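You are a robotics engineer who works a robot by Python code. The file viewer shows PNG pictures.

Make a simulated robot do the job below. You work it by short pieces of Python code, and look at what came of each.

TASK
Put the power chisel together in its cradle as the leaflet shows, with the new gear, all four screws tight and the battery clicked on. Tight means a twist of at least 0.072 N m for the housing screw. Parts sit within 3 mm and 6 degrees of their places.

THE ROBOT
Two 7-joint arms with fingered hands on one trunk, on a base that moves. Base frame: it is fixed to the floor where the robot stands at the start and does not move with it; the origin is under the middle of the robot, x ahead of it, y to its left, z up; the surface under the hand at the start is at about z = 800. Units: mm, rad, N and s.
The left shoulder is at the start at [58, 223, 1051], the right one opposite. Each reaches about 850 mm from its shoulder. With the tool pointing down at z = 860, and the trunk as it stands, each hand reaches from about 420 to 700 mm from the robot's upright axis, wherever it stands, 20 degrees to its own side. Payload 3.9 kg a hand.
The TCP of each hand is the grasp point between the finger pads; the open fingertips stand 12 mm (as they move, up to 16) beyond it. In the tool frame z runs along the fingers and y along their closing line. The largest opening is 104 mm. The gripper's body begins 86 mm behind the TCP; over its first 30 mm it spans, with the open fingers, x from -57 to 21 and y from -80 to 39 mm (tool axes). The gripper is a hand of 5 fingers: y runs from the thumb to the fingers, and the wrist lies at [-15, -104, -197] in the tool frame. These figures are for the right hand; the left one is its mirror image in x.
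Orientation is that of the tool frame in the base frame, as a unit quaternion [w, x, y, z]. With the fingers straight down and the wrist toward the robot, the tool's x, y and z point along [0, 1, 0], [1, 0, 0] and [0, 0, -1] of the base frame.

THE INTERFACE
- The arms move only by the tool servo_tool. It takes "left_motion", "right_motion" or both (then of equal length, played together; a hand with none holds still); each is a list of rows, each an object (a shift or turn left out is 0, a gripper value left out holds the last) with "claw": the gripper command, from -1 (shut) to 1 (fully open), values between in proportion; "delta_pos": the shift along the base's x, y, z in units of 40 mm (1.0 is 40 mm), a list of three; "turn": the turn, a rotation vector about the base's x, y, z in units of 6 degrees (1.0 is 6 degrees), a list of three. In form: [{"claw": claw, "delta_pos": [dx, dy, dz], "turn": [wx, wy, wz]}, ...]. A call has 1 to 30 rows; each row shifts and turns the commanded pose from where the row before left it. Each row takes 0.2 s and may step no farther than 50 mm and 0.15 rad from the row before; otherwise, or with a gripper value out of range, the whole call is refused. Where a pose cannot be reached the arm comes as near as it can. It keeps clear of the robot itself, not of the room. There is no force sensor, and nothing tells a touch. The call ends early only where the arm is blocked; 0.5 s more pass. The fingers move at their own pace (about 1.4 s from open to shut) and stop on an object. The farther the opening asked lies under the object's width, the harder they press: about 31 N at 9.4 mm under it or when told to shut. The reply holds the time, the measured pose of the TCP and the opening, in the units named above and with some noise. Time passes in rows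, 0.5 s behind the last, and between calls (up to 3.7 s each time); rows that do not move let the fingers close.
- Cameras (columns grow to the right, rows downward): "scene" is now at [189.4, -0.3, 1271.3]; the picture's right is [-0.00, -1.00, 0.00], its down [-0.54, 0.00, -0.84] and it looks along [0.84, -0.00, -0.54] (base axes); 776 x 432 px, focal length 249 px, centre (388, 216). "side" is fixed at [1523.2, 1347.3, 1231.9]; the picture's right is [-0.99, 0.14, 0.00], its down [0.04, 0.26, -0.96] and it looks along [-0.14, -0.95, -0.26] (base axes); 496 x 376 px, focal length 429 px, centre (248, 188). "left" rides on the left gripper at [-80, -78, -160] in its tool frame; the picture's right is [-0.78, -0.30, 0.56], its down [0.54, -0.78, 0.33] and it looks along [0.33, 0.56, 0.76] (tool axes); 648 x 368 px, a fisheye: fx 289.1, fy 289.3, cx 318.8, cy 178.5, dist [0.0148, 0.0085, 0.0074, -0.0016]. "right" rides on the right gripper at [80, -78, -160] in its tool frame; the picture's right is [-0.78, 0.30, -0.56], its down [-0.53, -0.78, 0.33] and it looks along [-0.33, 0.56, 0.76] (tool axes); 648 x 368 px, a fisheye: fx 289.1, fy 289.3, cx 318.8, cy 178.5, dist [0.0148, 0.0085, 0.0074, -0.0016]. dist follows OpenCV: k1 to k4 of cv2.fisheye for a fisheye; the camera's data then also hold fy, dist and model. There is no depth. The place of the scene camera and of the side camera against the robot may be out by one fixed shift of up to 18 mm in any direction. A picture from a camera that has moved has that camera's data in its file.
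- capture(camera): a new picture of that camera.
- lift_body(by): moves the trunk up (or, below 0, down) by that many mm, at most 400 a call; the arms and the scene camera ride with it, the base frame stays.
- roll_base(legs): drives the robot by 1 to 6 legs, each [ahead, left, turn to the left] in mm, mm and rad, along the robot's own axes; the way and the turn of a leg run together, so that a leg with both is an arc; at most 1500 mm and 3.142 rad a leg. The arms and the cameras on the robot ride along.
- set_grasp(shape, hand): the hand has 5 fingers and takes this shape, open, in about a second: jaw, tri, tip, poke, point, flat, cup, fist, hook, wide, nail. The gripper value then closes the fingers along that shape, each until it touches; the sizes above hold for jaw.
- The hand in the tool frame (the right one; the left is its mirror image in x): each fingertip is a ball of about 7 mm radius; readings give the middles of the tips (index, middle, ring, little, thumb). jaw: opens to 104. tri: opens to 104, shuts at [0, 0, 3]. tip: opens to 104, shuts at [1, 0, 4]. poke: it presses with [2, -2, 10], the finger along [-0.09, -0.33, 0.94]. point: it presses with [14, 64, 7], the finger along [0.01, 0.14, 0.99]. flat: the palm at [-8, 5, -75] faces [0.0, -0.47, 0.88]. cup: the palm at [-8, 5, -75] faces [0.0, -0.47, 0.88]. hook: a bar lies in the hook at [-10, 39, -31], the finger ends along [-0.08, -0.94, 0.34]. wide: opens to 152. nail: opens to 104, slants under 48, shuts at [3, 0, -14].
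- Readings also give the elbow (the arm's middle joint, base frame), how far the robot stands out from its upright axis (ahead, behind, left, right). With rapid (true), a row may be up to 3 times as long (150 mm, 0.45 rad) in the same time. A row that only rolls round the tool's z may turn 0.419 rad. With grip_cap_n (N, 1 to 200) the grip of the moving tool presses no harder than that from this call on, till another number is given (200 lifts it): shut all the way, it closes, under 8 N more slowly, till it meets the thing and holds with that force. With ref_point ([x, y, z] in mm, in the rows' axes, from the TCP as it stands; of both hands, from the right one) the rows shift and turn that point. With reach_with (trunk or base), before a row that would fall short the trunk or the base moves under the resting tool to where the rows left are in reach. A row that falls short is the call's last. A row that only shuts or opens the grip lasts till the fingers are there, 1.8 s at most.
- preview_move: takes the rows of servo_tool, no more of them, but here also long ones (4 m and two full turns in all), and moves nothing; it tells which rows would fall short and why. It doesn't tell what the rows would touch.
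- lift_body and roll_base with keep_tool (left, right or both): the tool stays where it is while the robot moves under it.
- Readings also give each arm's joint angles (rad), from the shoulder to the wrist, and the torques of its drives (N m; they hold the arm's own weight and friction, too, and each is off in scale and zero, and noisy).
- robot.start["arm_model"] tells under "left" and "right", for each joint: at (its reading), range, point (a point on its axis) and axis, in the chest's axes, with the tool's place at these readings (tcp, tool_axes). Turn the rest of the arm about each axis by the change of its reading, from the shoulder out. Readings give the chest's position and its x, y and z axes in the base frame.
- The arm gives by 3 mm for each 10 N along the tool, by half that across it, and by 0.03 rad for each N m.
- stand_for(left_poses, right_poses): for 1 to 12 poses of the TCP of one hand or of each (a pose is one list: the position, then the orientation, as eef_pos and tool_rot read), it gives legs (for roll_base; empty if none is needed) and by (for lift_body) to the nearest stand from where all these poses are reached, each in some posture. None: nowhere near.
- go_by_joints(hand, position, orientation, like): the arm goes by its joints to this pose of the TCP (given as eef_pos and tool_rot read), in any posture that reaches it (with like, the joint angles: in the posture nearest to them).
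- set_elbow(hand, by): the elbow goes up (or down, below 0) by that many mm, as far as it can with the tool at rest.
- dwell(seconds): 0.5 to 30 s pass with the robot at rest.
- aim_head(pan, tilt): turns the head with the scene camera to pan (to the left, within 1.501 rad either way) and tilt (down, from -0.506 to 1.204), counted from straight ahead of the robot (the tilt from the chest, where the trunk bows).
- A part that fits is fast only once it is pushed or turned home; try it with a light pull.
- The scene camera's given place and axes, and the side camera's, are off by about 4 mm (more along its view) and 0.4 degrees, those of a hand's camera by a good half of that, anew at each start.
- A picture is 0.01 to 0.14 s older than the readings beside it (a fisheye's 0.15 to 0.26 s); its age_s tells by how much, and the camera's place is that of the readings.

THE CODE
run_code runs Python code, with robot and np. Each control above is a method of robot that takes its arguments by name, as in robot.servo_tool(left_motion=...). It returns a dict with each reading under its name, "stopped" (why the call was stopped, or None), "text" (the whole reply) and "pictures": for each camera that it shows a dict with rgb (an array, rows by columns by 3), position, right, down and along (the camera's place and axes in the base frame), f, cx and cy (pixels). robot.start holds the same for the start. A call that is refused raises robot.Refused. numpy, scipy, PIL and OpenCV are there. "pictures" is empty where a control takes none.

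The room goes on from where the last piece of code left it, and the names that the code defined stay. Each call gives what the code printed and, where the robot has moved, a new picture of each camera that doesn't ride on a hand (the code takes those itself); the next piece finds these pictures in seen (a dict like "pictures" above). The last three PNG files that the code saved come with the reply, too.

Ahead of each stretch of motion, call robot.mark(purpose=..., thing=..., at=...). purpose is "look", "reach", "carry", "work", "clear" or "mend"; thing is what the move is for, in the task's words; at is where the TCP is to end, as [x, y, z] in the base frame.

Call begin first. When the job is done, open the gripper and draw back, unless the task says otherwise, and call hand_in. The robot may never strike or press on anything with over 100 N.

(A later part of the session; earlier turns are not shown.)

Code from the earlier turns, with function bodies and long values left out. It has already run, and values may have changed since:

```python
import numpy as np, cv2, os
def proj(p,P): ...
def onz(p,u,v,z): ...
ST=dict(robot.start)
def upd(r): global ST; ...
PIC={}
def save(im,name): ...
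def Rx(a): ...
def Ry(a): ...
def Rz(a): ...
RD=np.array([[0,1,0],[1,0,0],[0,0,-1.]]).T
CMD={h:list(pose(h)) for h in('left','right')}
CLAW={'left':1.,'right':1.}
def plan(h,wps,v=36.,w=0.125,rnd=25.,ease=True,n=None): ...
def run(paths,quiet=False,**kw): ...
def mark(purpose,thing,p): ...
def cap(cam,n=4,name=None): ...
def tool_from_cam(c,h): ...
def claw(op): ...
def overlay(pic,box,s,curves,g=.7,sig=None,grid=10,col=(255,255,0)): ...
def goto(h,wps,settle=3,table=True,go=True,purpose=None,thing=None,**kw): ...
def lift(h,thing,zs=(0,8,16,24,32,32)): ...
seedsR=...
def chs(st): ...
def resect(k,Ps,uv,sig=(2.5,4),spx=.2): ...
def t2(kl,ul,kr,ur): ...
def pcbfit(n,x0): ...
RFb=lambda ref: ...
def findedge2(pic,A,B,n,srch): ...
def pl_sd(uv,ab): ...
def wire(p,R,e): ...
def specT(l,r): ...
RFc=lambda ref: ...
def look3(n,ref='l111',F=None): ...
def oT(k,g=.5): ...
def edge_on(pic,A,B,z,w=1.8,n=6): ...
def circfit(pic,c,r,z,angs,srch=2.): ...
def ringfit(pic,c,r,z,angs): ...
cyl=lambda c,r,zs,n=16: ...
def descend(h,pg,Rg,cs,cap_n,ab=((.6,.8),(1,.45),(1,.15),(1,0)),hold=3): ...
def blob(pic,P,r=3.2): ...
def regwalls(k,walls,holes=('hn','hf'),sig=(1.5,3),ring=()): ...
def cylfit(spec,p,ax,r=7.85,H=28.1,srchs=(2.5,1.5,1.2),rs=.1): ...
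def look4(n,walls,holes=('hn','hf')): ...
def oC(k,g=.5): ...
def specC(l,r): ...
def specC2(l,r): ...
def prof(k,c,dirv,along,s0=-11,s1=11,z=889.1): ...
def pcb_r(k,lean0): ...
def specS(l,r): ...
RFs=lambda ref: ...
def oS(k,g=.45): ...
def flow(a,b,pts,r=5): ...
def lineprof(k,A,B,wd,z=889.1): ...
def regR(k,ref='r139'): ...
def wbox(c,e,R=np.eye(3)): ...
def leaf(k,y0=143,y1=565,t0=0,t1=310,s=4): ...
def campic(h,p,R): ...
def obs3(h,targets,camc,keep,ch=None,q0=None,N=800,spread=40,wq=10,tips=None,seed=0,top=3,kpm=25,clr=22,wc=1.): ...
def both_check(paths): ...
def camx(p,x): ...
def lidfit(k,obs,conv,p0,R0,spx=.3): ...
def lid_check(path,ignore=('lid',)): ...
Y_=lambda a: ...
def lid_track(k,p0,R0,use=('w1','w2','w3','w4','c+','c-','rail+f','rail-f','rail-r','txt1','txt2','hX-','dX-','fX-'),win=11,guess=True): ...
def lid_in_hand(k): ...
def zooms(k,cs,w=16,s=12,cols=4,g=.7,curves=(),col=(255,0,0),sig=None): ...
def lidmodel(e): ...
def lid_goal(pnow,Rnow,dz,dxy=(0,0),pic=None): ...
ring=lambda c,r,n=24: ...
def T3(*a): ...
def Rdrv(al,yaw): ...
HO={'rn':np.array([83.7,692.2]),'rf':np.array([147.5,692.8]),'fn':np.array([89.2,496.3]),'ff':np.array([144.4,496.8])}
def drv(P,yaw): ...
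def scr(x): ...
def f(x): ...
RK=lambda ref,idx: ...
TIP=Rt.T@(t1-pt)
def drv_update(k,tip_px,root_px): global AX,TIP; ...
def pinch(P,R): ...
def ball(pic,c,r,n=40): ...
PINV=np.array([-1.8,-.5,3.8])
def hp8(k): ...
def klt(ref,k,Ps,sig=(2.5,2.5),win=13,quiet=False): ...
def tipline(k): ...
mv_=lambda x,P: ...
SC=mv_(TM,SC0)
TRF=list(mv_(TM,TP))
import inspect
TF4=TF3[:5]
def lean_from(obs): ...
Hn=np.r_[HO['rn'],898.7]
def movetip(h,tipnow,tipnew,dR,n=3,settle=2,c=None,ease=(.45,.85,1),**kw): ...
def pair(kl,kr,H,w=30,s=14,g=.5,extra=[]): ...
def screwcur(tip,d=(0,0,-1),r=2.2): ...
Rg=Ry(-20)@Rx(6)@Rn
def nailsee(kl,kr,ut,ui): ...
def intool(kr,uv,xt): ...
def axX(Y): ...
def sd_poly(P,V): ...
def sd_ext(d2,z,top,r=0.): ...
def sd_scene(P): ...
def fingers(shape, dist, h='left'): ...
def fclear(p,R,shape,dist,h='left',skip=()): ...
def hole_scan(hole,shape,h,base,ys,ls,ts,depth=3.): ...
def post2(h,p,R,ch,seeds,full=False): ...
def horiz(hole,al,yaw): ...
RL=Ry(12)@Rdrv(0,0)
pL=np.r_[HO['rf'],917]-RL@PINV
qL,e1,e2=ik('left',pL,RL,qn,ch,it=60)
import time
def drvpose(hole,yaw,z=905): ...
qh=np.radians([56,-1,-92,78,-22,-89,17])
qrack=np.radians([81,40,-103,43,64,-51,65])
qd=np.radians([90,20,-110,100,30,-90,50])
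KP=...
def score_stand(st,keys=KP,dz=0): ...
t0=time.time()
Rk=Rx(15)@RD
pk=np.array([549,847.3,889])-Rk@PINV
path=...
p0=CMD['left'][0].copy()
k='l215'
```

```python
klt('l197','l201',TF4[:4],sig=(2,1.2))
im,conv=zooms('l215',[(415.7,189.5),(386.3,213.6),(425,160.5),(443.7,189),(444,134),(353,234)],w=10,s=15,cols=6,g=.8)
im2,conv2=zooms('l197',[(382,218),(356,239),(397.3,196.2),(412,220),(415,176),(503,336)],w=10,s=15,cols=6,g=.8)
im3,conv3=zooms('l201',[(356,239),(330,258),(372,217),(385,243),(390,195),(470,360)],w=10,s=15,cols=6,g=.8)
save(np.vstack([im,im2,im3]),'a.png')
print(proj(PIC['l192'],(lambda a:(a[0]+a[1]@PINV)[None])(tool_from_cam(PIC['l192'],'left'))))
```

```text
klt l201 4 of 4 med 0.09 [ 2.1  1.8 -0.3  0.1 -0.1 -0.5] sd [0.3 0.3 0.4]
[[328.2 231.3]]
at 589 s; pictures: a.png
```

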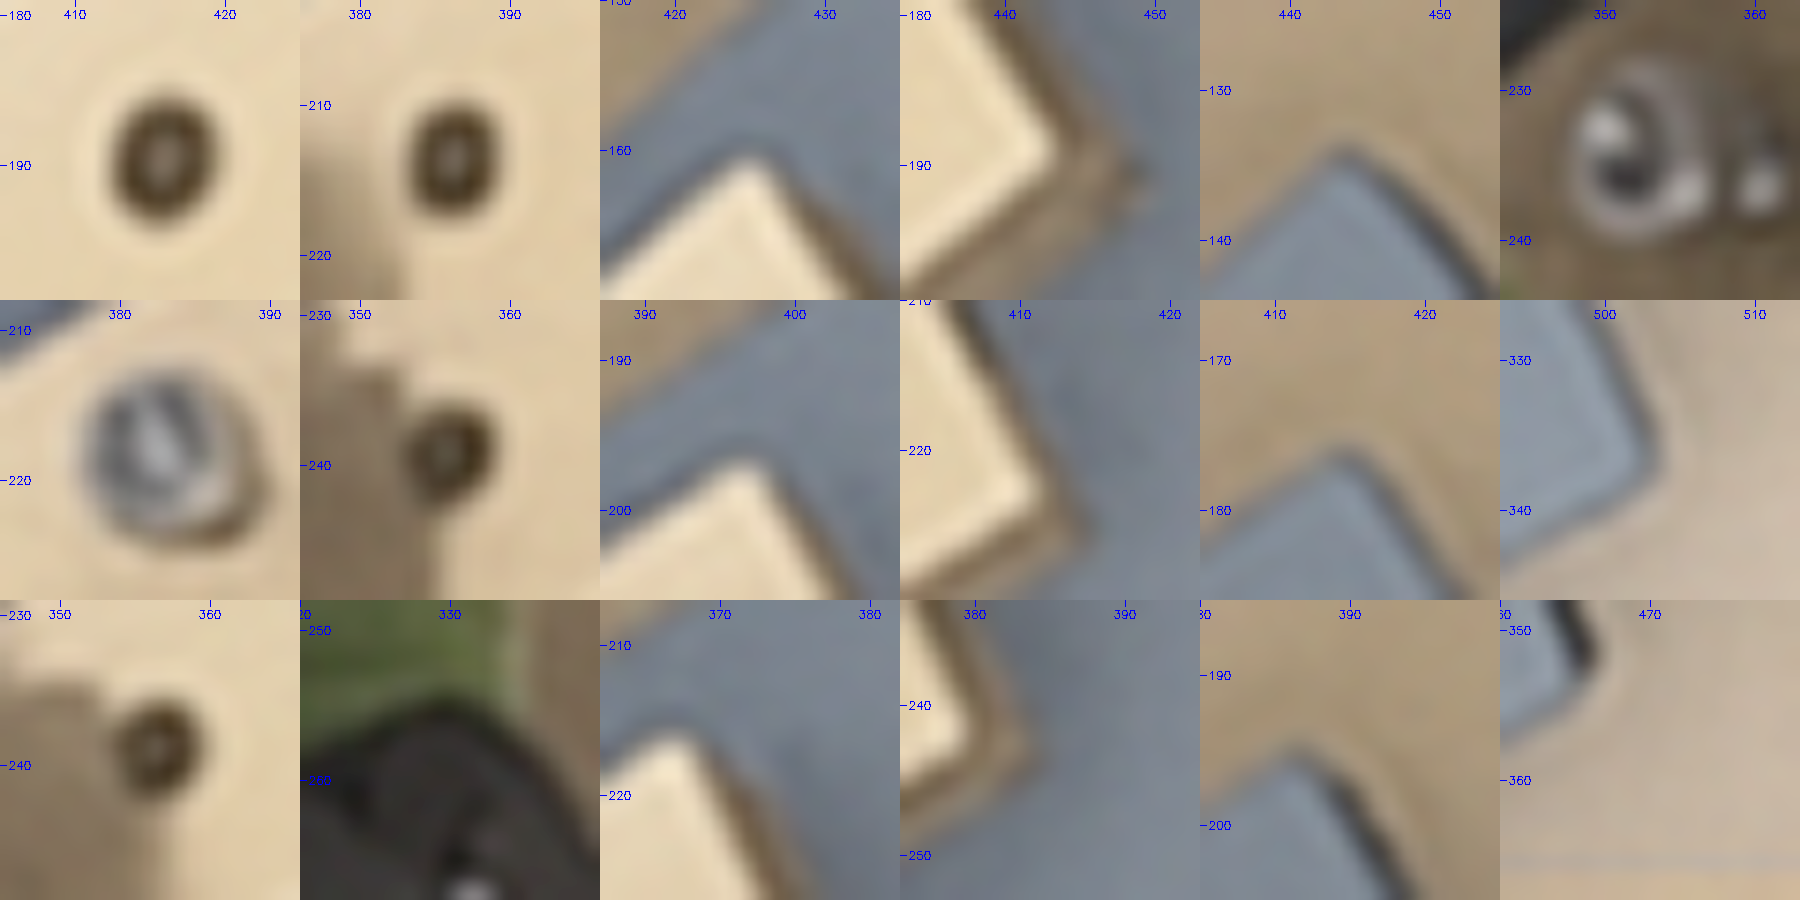

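```python
h0=onz(PIC['l201'],356.4,239.0,881); h1=onz(PIC['l197'],355.9,239.2,881)
cA=(onz(PIC['l197'],397.2,196.3,881)+onz(PIC['l201'],367.3,215.5,881))/2; cB=(onz(PIC['l197'],411.9,219.3+3.3,881)+onz(PIC['l201'],380.2,242.3,881))/2
print(h0,h1,np.linalg.norm(h0-h1),cA,cB,onz(PIC['l201'],380.2,242.3,881)); cT=onz(PIC['l197'],414.7,175.8,868); print(cT)
RK=np.array([h0,h1,cA,cB,cT])
resect('l215',RK,[(415.8,189.7),(386.2,213.6),(425.2,160.0),(443.9,188.8),(443.7,133.7)],sig=(2.5,1.5),spx=.25)
pt,Rt=tool_from_cam(PIC['l215'],'left'); print('tool',pt,CMD['left'][0],'pinch',pt+Rt@PINV)
h2=h1+(h1-h0); print('hole2',h2,'head',onz(PIC['l215'],352.6,233.9,886.4))
hd=onz(PIC['l215'],352.6,233.9,886.4)
save(overlay(PIC['l215'],(335,218,371,250),30,[ring(h2,3),ring(np.r_[hd[:2],884.3],5),ring(np.r_[hd[:2],887.4],5),np.array([np.r_[hd[:2],888.5]])],col=(255,0,0),g=.55),'a.png')
```

```text
[552.5 792.  881. ] [551.7 819.6 881. ] 27.586765910945793 [565.  775.7 881. ] [540.6 774.8 881. ] [540.4 775.2 881. ]
[577.9 757.  868. ]
resect [ 3.   0.6 -0.  -0.  -0.1  0.4] [[-0.3, -0.0], [0.2, 0.1], [-0.3, -0.1], [0.3, -0.1], [0.0, 0.1]]
tool [553.  849.  916.5] [547.5 848.1 917.1] pinch [552.5 848.3 912.4]
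hole2 [550.8 847.2 881. ] head [552.4 849.4 886.4]
at 589 s; pictures: a.png
```

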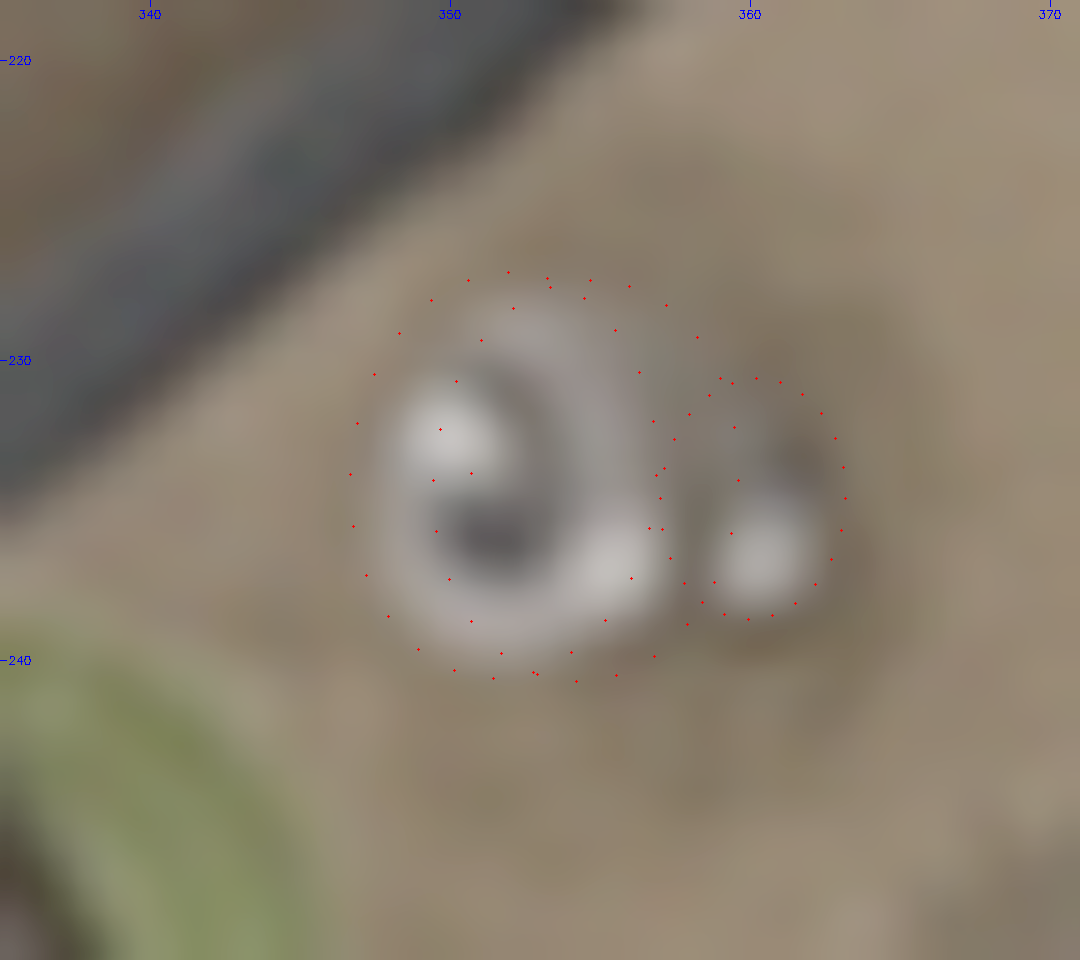

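```python
for k_ in('l168','l170','l176','l178','l180','l182','l184','l186','l188'):
    if k_ in PIC: print(k_,PIC[k_]['position'].round(),proj(PIC[k_],np.array([[550,848,886.]])).round())
ims=[]
for k_ in('l168','l180','l184','l186'):
    c=proj(PIC[k_],np.array([[549,832,884.]]))[0]; ims.append(zooms(k_,[c],w=75,s=6,cols=1,g=.7)[0])
save(np.vstack([np.hstack(ims[:2]),np.hstack(ims[2:])]),'a.png')
```

```text
l168 [ 364.  868. 1063.] [[517. 233.]]
l170 [ 362.  869. 1086.] [[531. 222.]]
l176 [ 399.  757. 1017.] [[316. 300.]]
l178 [ 397.  757. 1018.] [[316. 298.]]
l180 [ 395.  766. 1014.] [[319. 300.]]
l182 [ 394.  757. 1016.] [[315. 302.]]
l184 [ 395.  755. 1013.] [[312. 305.]]
l186 [ 475.  741. 1064.] [[312. 256.]]
l188 [ 472.  740. 1053.] [[301. 250.]]
at 589 s; pictures: a.png
```

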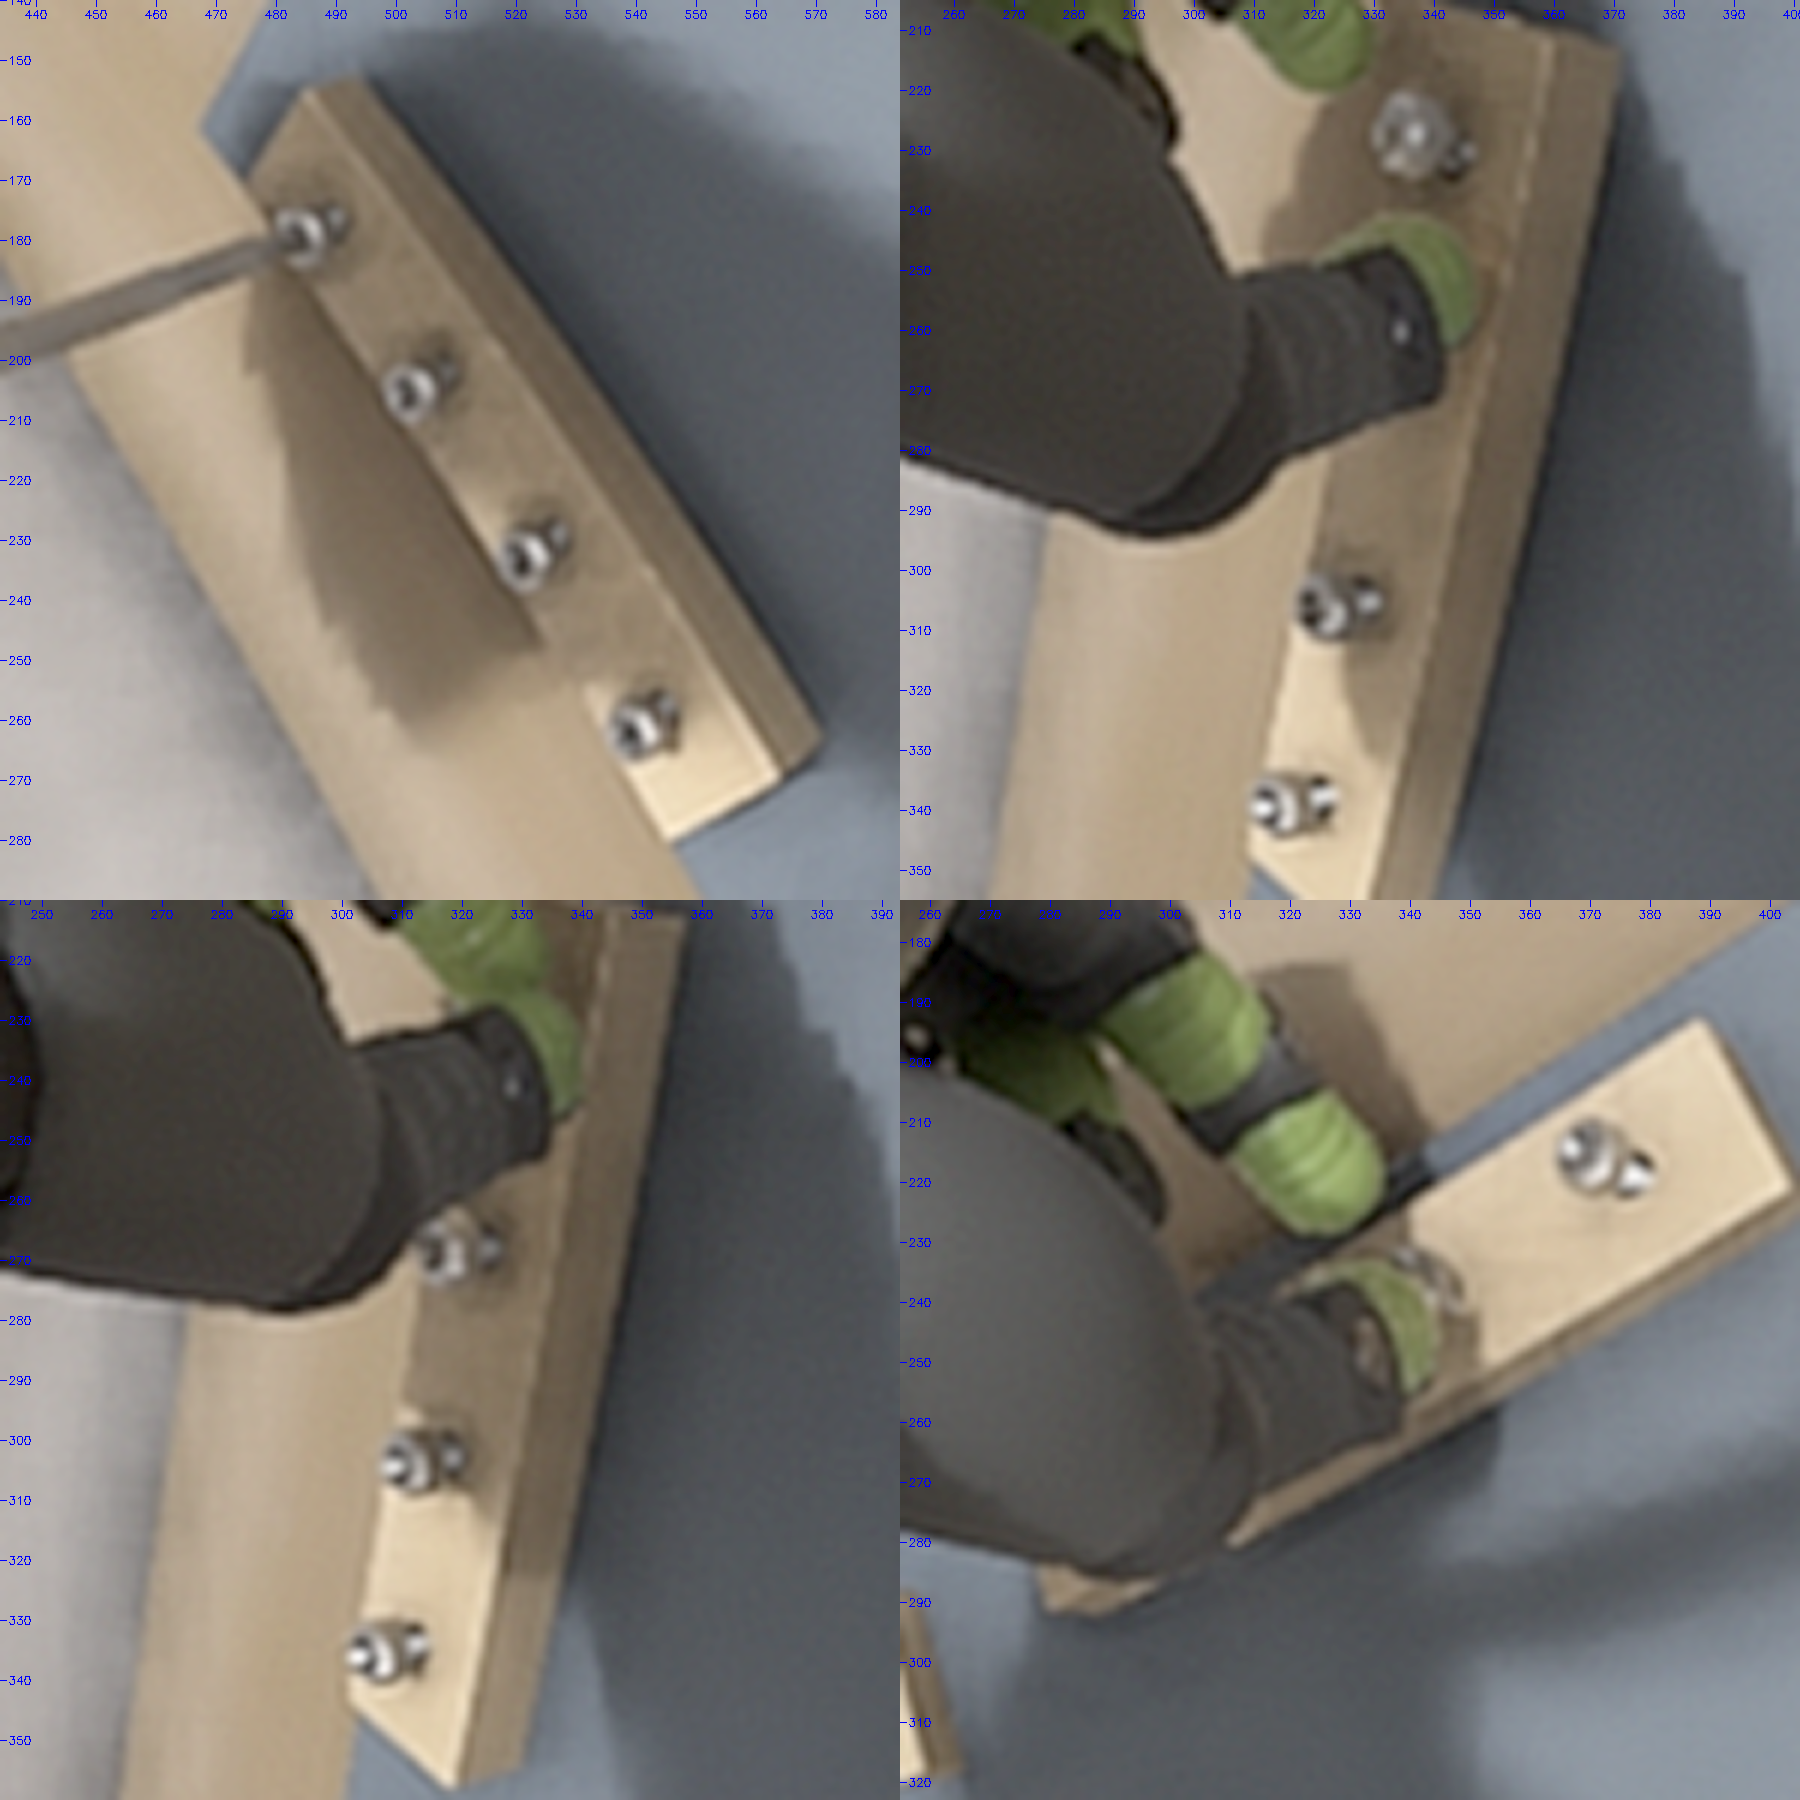

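```python
HD=np.array([550.9,847.2,888.4]); p0=CMD['left'][0].copy(); pg=np.array([545.9,847.0,893.8]); mark('reach','housing screw',pg)
run({'left':[(np.r_[pg[:2],pg[2]+(p0[2]-pg[2])*b],Rk,claw(13)) for b in (.7,.4,.17,.05,0,0,0)]},grip_cap_n=1.5)
def rackreg(k,ref='l215'):
    klt(ref,k,RK,sig=(2.5,1.2)); pt,Rt=tool_from_cam(PIC[k],'left'); print('tool',pt,'CMD',CMD['left'][0],'pinch',pt+Rt@PINV); return pt,Rt
cap('left',6,'l216'); pt,Rt=rackreg('l216'); print(ST['left_fingertips'])
save(np.hstack([overlay(PIC['l216'],(305,200,360,262),15,c_,col=(255,0,0),g=.55) for c_ in([ring(HD-[0,0,1.8],4.5),ring(HD+[0,0,1.2],4.5)]+tipline('l216'),[])]),'a.png')
```

```text
left at [546.8 845.6 893.7] rot [15.1  0.2  0.1] err [ 0.9 -1.4 -0.1] [0.06, 0.21, 0.09] open 12.3 q [  85.   43. -106.   47.   59.  -63.   61.] elbow [ 236. 1017. 1178.] t 590.3
klt l216 5 of 5 med 0.13 [ 2.5  0.8 -1.3 -0.2 -0.2 -0. ] sd [0.4 0.3 0.7]
tool [551.  847.4 893.2] CMD [545.9 847.  893.8] pinch [550.4 846.6 889.1]
[[-0.6, 13.5, 3.2], [8.9, -4.3, -47.5], [25.1, -6.7, -54.7], [36.4, -8.4, -63.0], [0.5, -14.0, 2.9]]
at 590 s; pictures: scene, side, a.png
```

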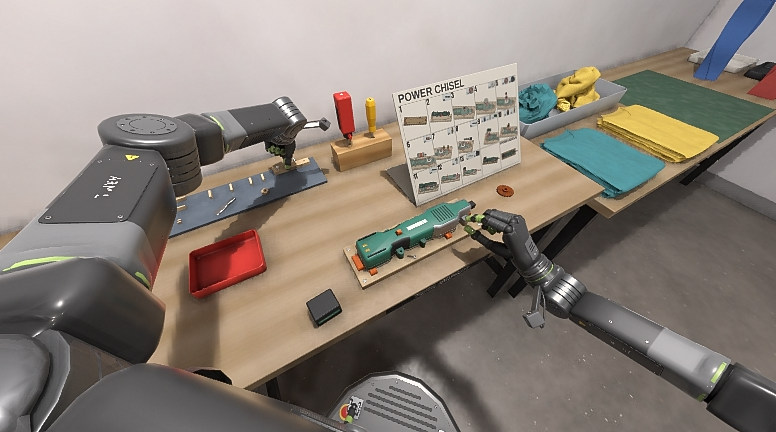

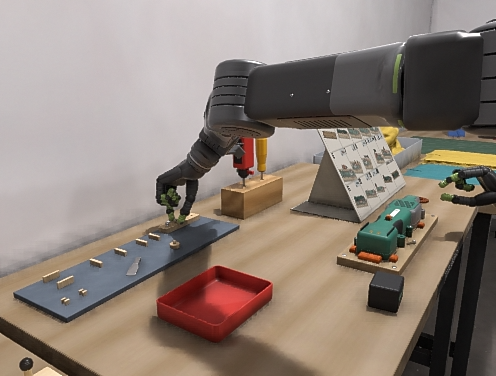

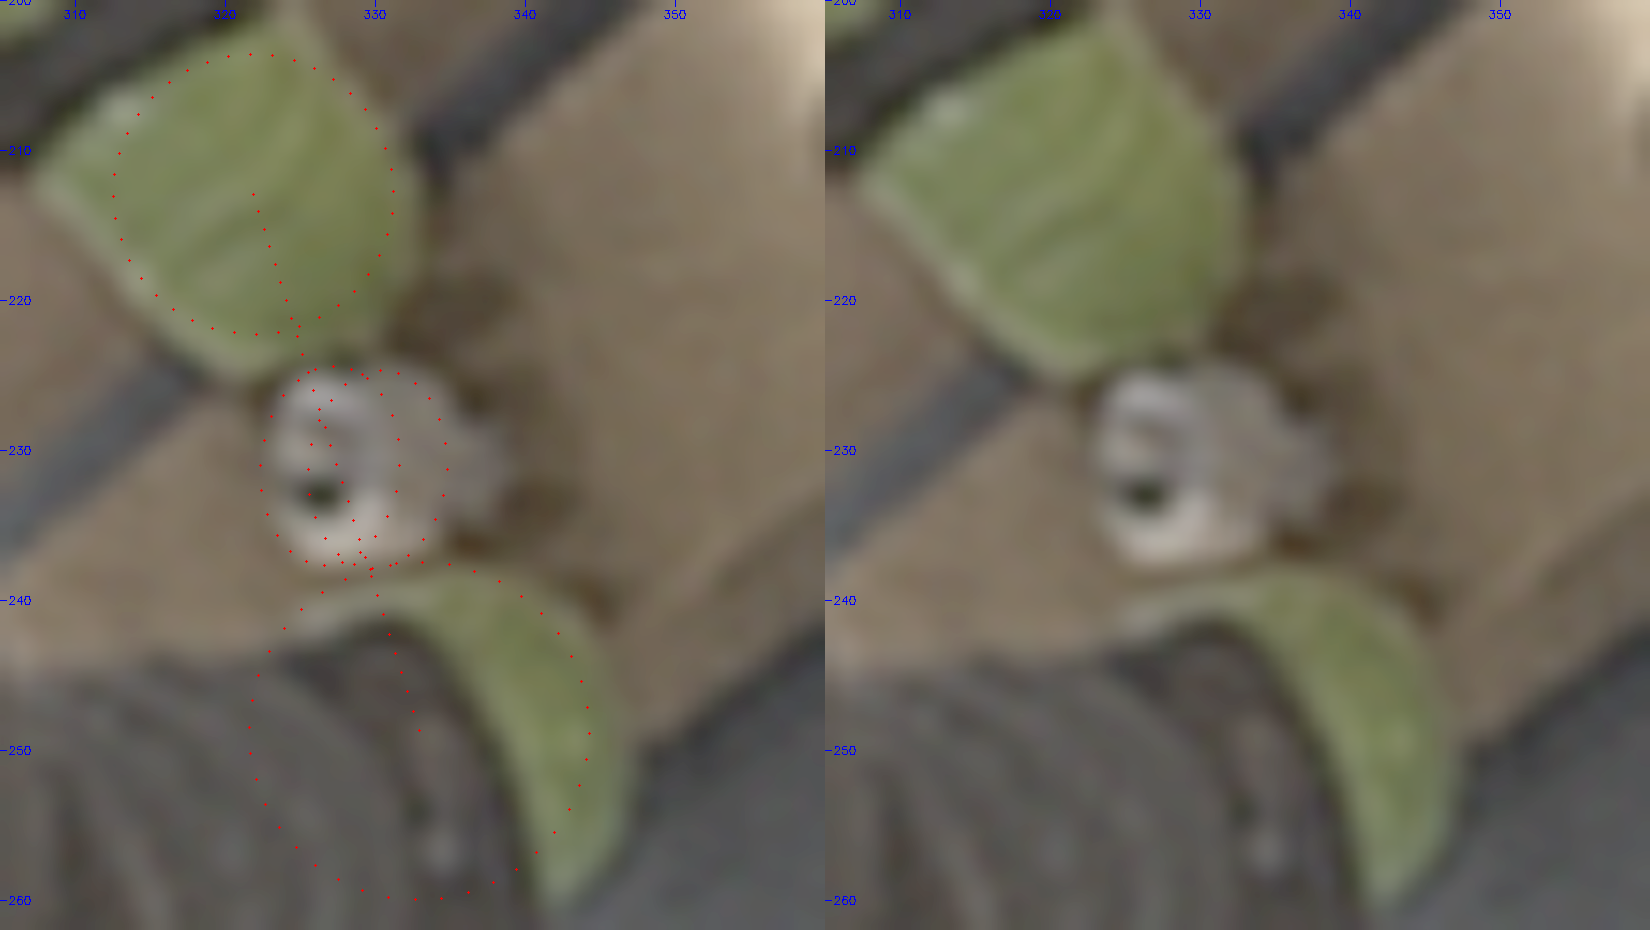

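```python
run({'left':[(pg,Rk,-1)]},grip_cap_n=1.5); print(ST['left_fingertips'])
cap('left',4,'l217')
lift('left','housing screw',zs=(3,9,17,25,33,38))
cap('left',6,'l218'); cap('side',8,'d35'); cap('right',8,'r212')
pt,Rt=tool_from_cam(PIC['l218'],'left'); P=pt+Rt@PINV-[0,0,8]
save(np.hstack([overlay(PIC[k_],(305,200,360,262),12,[],g=.55) for k_ in('l217','l218')]),'a.png')
save(np.hstack([zooms(kk,[proj(PIC[kk],P[None])[0]],w=14,s=18,cols=1,g=.8)[0] for kk in('d35','r212')]),'b.png')
```

```text
left at [546.9 845.6 894.1] rot [15.1  0.1  0.1] err [ 1.  -1.4  0.3] [0.12, 0.06, 0.07] open 4.3 q [  85.   43. -106.   47.   59.  -63.   61.] elbow [ 239. 1016. 1179.] t 591.4
[[-0.8, 11.0, 4.2], [9.6, -4.0, -50.5], [25.4, -6.8, -57.4], [36.2, -8.1, -64.0], [0.3, -9.6, 3.0]]
left at [546.1 848.7 931.9] rot [15.1  0.1  0.1] err [0.2 1.7 0.1] [0.12, 0.06, 0.07] open 4.0 q [  89.   45. -106.   51.   59.  -66.   60.] elbow [ 243. 1030. 1200.] t 592.9
[[-1.6, 10.5, 5.5], [9.6, -4.0, -50.5], [25.4, -6.8, -57.4], [36.2, -8.1, -64.0], [0.3, -9.6, 3.0]]
at 593 s; pictures: scene, side, a.png, b.png
```

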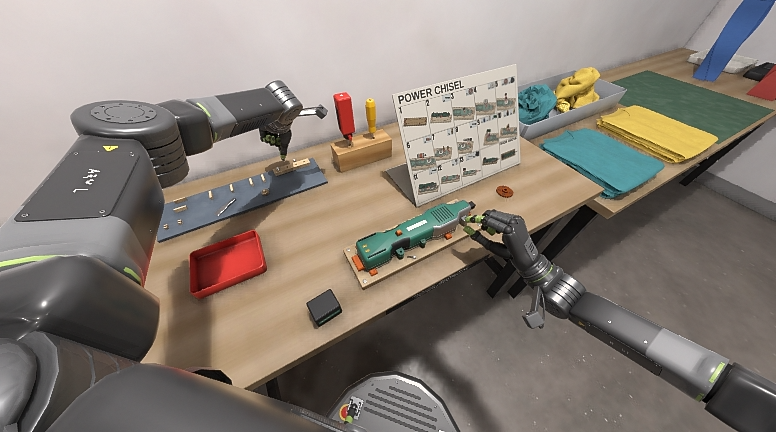

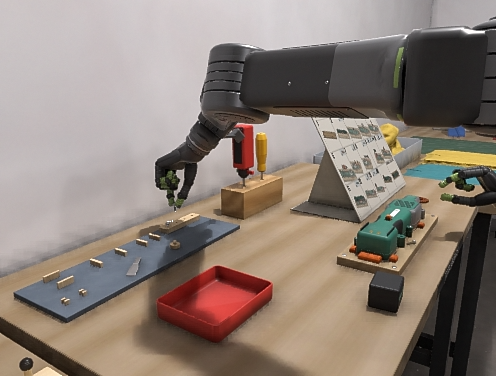

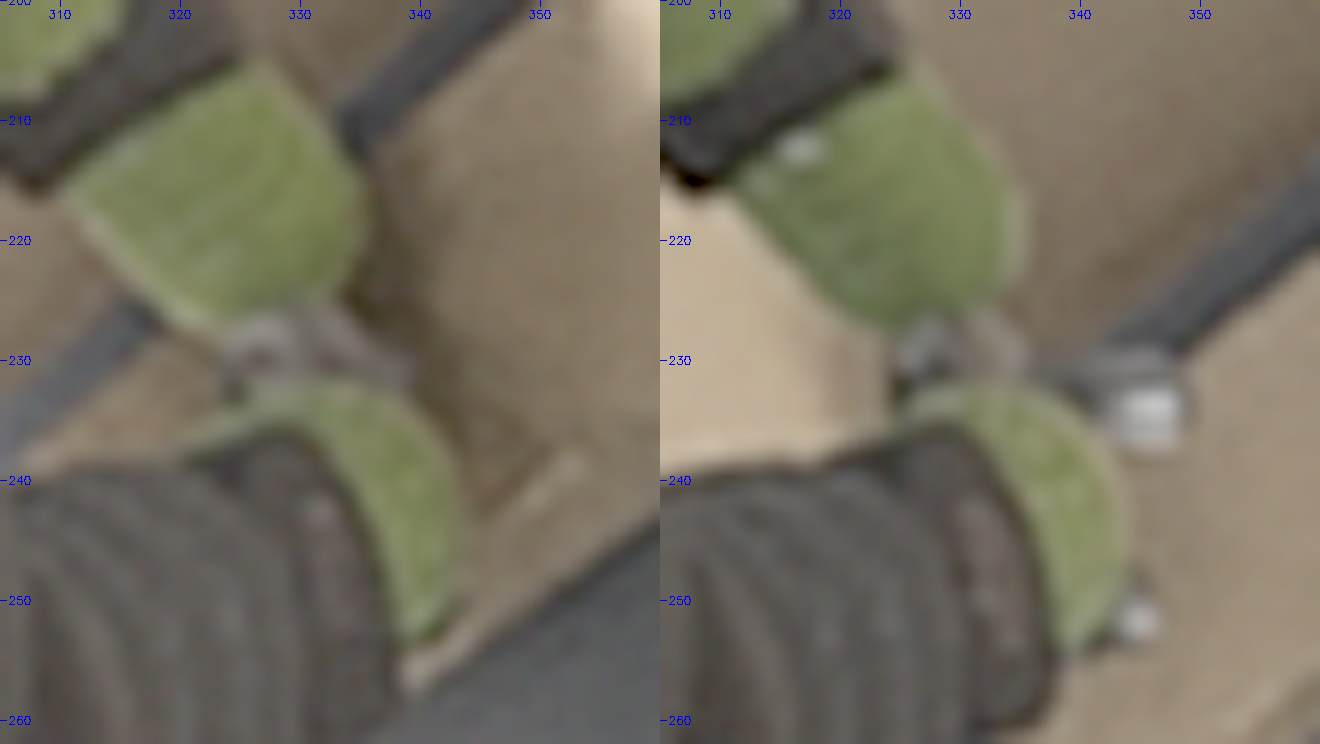

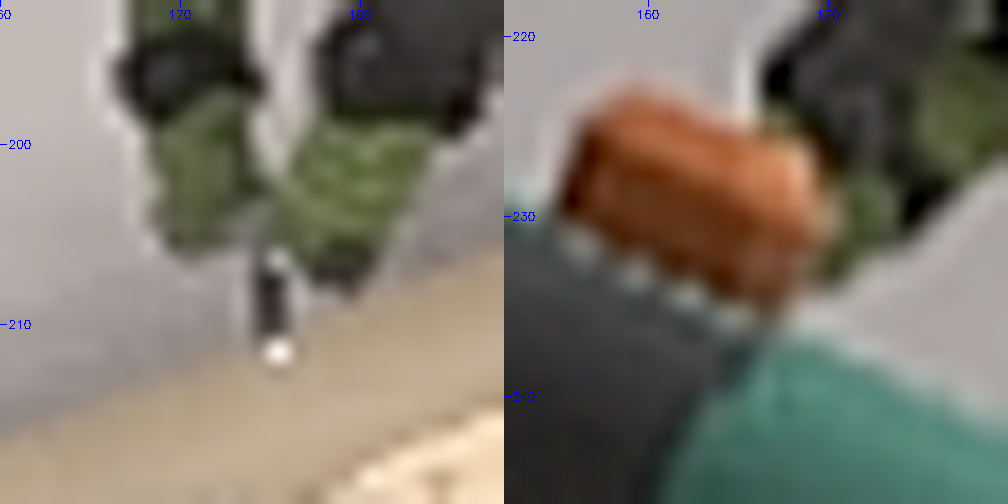

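```python
STIP=np.array([-6.7,-0.5,22.1]); Rp=Rdrv(15,0)
ph=np.r_[HO['rn'],908.5]-Rp@STIP-[2.0,-1,0.3]; print(ph)
goto('left',[([490,840,965],Rk,-1),([310,775,980],Rz(-45)@Rk,-1),([115,700,975],Rp,-1),(ph+[0,0,20],Rp,-1,22),(ph,Rp,-1,10)],v=42,w=.14,settle=3,purpose='carry',thing='housing screw')
print(ST['left_fingertips'])
cap('left',6,'l219'); cap('right',8,'r213')
save(pair('l219','r213',Hn,w=26,s=16),'a.png')
```

```text
[ 82.5 692.7 931.3]
left 22 rows; ik err 0.0 q [  91.   42. -110.  130.   37.  -62.   56.] {'tools': (50.0, 25, 0), 'cradle': (26.0, 0, 18), 'works': (-8.0, 16, 18), 'btn': (17.0, 0, 15), 'table': (58.0, 0, 18)}
left at [ 82.8 691.6 930.8] rot [ 12.1 -12.1 -89.6] err [ 0.4 -1.1 -0.5] [0.03, -0.4, -0.15] open 4.0 q [  91.   42. -110.  131.   36.  -63.   56.] elbow [ 236. 1017. 1204.] t 597.8
[[-1.3, 9.1, 3.9], [9.6, -4.0, -50.5], [25.4, -6.8, -57.4], [36.2, -8.1, -64.0], [0.3, -9.6, 3.0]]
at 598 s; pictures: scene, side, a.png
```

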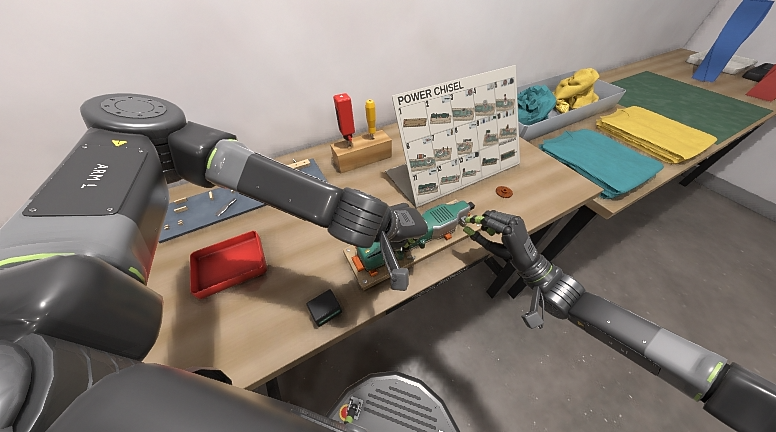

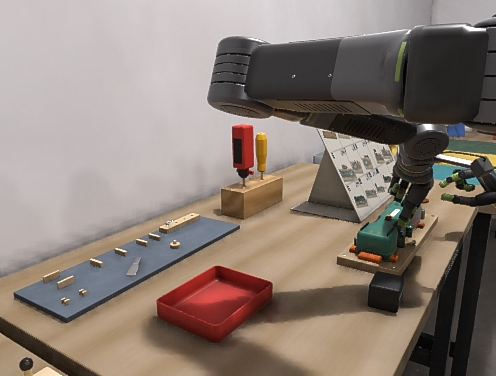

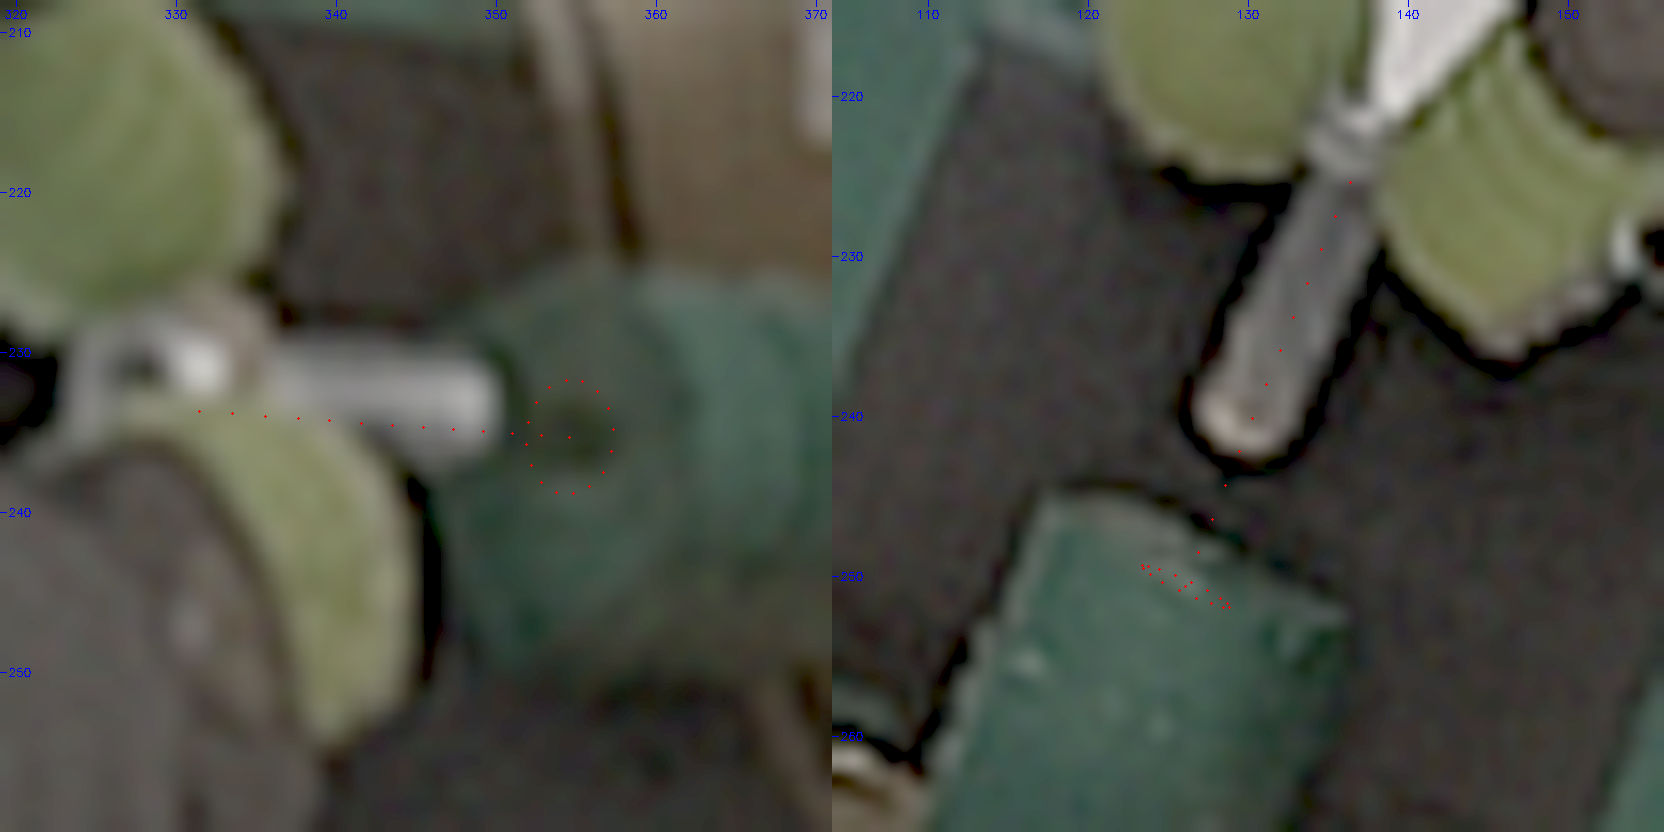

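```python
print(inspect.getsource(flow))
RFE=[(112,216),(98,254),(109,266),(157,240),(147,281),(186,277),(172,300)]
for kr in('r200','r204','r213'): print(kr,np.round(flow('r199',kr,RFE),1).tolist())
save(np.hstack([overlay(PIC[k_],(104,236,142,278),15,[],g=.45) for k_ in('r199','r211','r213')]),'a.png')
```

```text
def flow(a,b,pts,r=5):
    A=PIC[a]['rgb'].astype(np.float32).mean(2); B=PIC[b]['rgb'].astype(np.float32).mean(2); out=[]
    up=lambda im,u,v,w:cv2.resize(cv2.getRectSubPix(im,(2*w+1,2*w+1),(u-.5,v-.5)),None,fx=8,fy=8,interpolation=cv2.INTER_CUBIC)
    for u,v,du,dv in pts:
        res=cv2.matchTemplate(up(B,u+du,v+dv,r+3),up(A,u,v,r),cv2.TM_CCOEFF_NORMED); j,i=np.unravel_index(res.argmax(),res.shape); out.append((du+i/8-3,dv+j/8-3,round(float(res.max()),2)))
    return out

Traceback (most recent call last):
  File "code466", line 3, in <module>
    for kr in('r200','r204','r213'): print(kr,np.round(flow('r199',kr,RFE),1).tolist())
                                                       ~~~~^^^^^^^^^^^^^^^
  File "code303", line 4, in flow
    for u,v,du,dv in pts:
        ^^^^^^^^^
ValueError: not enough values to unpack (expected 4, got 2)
at 598 s; pictures: none, as the robot has not moved
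```

```python
RFE=[(98,254,0,0),(109,266,0,0),(147,281,0,0),(186,277,0,0),(172,300,0,0)]
for kr in('r200','r204','r213'): print(kr,np.round(flow('r199',kr,RFE),1).tolist())
save(np.hstack([overlay(PIC[k_],(104,236,142,278),15,[],g=.45) for k_ in('r199','r211','r213')]),'a.png')
```

```text
r200 [[2.4, 0.9, 0.9], [0.0, 0.1, 1.0], [0.0, 0.1, 0.9], [0.1, -0.2, 1.0], [0.5, 0.1, 1.0]]
r204 [[0.0, 0.0, 1.0], [0.0, -0.2, 1.0], [-0.1, 0.0, 0.9], [-0.1, 0.0, 1.0], [0.2, 0.4, 1.0]]
r213 [[0.2, 0.0, 1.0], [1.1, 0.8, 0.8], [0.0, -0.4, 0.8], [0.2, -0.1, 1.0], [0.6, 0.1, 1.0]]
at 598 s; pictures: a.png
```

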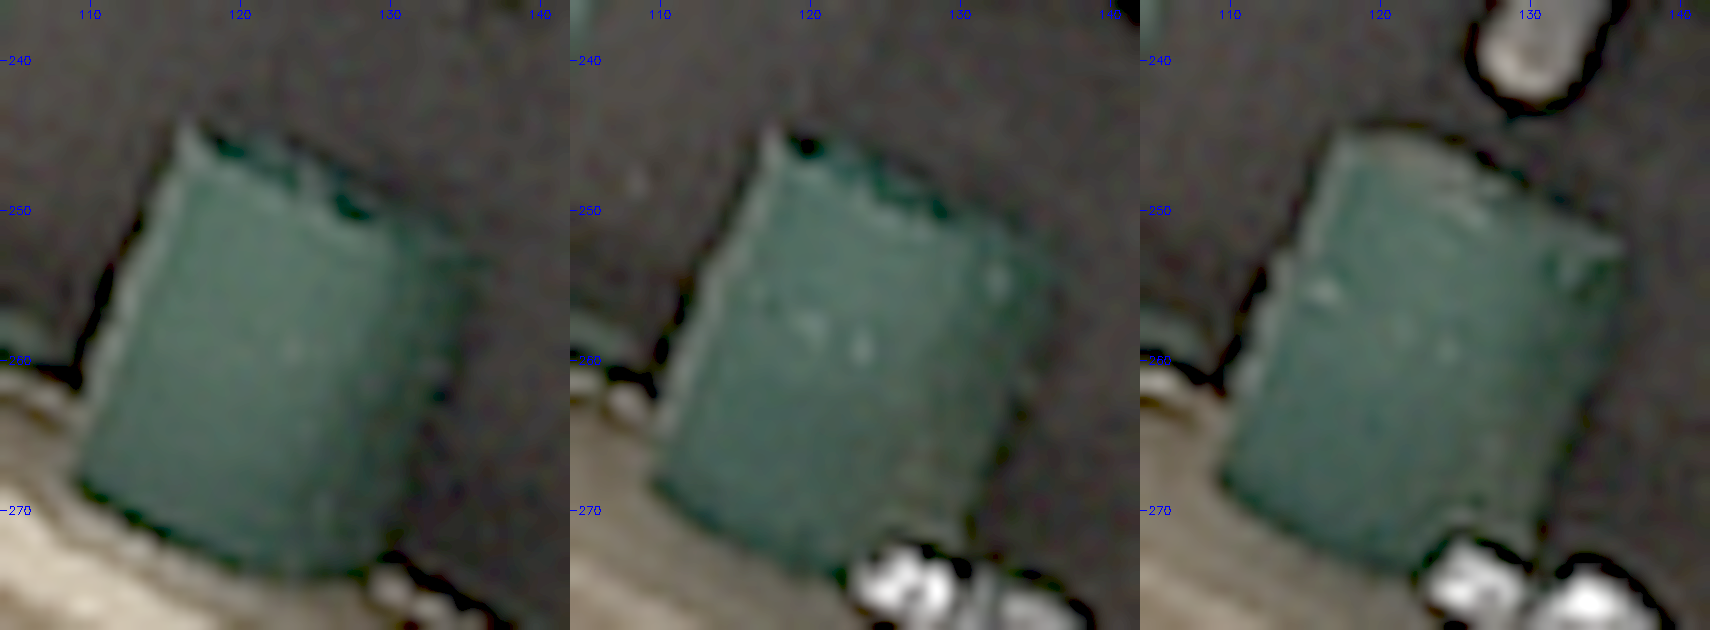

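```python
resect('l219',[Hn],[(354.8,235.0)],sig=(2,1.2)); resect('r213',[Hn],[(124.9,248.7)],sig=(2,1.2))
pt,Rt=tool_from_cam(PIC['l219'],'left'); print('tool',pt,CMD['left'][0],'model tip',pt+Rt@STIP,'pinch',pt+Rt@PINV)
T_,res=t2('l219',(347.4,233.2),'r213',(129.6,241.5)); print(T_,res)
print(t2('l219',(329.5,231),'r213',(136.8,222.8)))
save(np.hstack([zooms(kk,[proj(PIC[kk],(Hn+[0,0,10])[None])[0]],w=20,s=21,cols=1,g=.5,curves=[ring(Hn,2.9,24),ring(Hn,7.5,36)]+screwcur(T_,r=2.5))[0] for kk in('l219','r213')]),'a.png')
```

```text
resect [ 0.2  0.2  0.1  0.  -0.   0. ] [[-0.0, 0.0]]
resect [ 0.5 -1.5 -1.1 -0.1  0.1 -0.1] [[0.0, 0.0]]
tool [ 84.1 690.4 929.8] [ 82.5 692.7 931.3] model tip [ 83.5 690.9 906.8] pinch [ 83.3 690.9 925.7]
[ 84.  690.8 906.1] [array([-0.3, -0.1]), array([-0.2,  0.1])]
(array([ 83.4, 690.7, 924. ]), [array([0.3, 0.1]), array([ 0.2, -0.1])])
at 598 s; pictures: a.png
```

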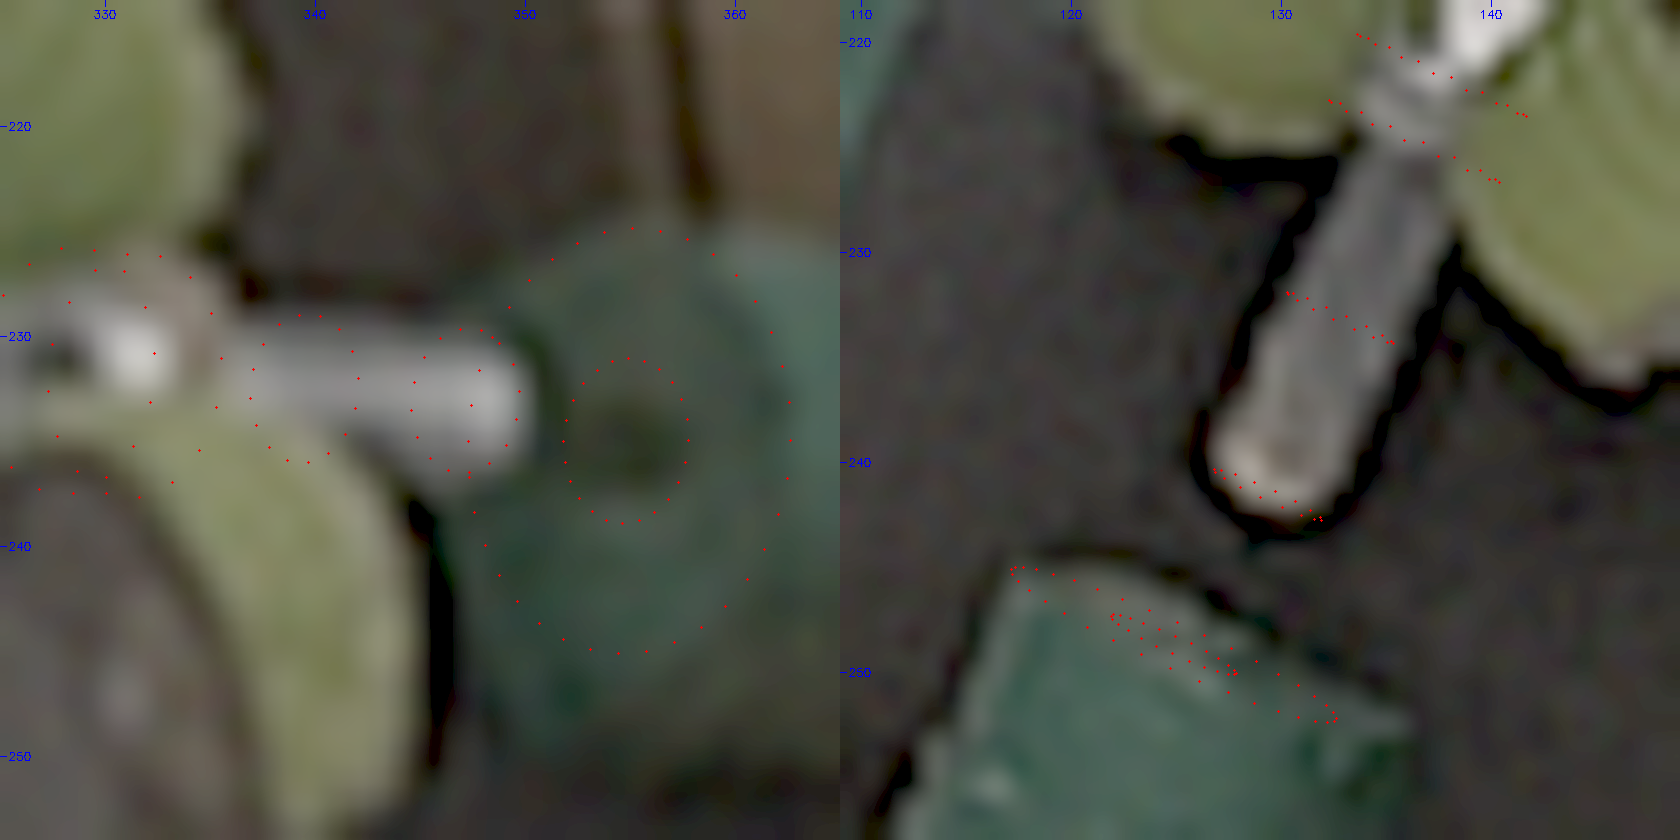

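```python
p0=CMD['left'][0].copy(); d=np.array([-0.3,1.5,0]); mark('carry','housing screw',p0+d+[0,0,-12])
run({'left':[(p0+d+[0,0,z],Rp,-1) for z in(-3,-5.3,-6,-6)]})
cap('left',6,'l220'); cap('right',8,'r214'); PIC['r214'].update({a_:PIC['r213'][a_] for a_ in('position','right','down','along')})
print(ST['left_fingertips'])
save(np.hstack([zooms(kk,[proj(PIC[kk],(Hn+[0,0,8])[None])[0]],w=20,s=21,cols=1,g=.5,curves=[ring(Hn,2.9,24),ring(Hn,7.5,36),np.array([Hn+[0,0,z] for z in range(0,20,2)])])[0] for kk in('l220','r214')]),'a.png')
```

```text
left at [ 84.7 695.2 925.1] rot [ 12.1 -12.1 -89.6] err [ 2.6  1.  -0.2] [0.03, -0.4, -0.15] open 4.1 q [  90.   43. -110.  131.   34.  -63.   56.] elbow [ 239. 1014. 1201.] t 598.7
[[-1.3, 9.1, 3.9], [9.6, -4.0, -50.5], [25.4, -6.8, -57.4], [36.2, -8.1, -64.0], [0.3, -9.6, 3.0]]
at 599 s; pictures: scene, side, a.png
```

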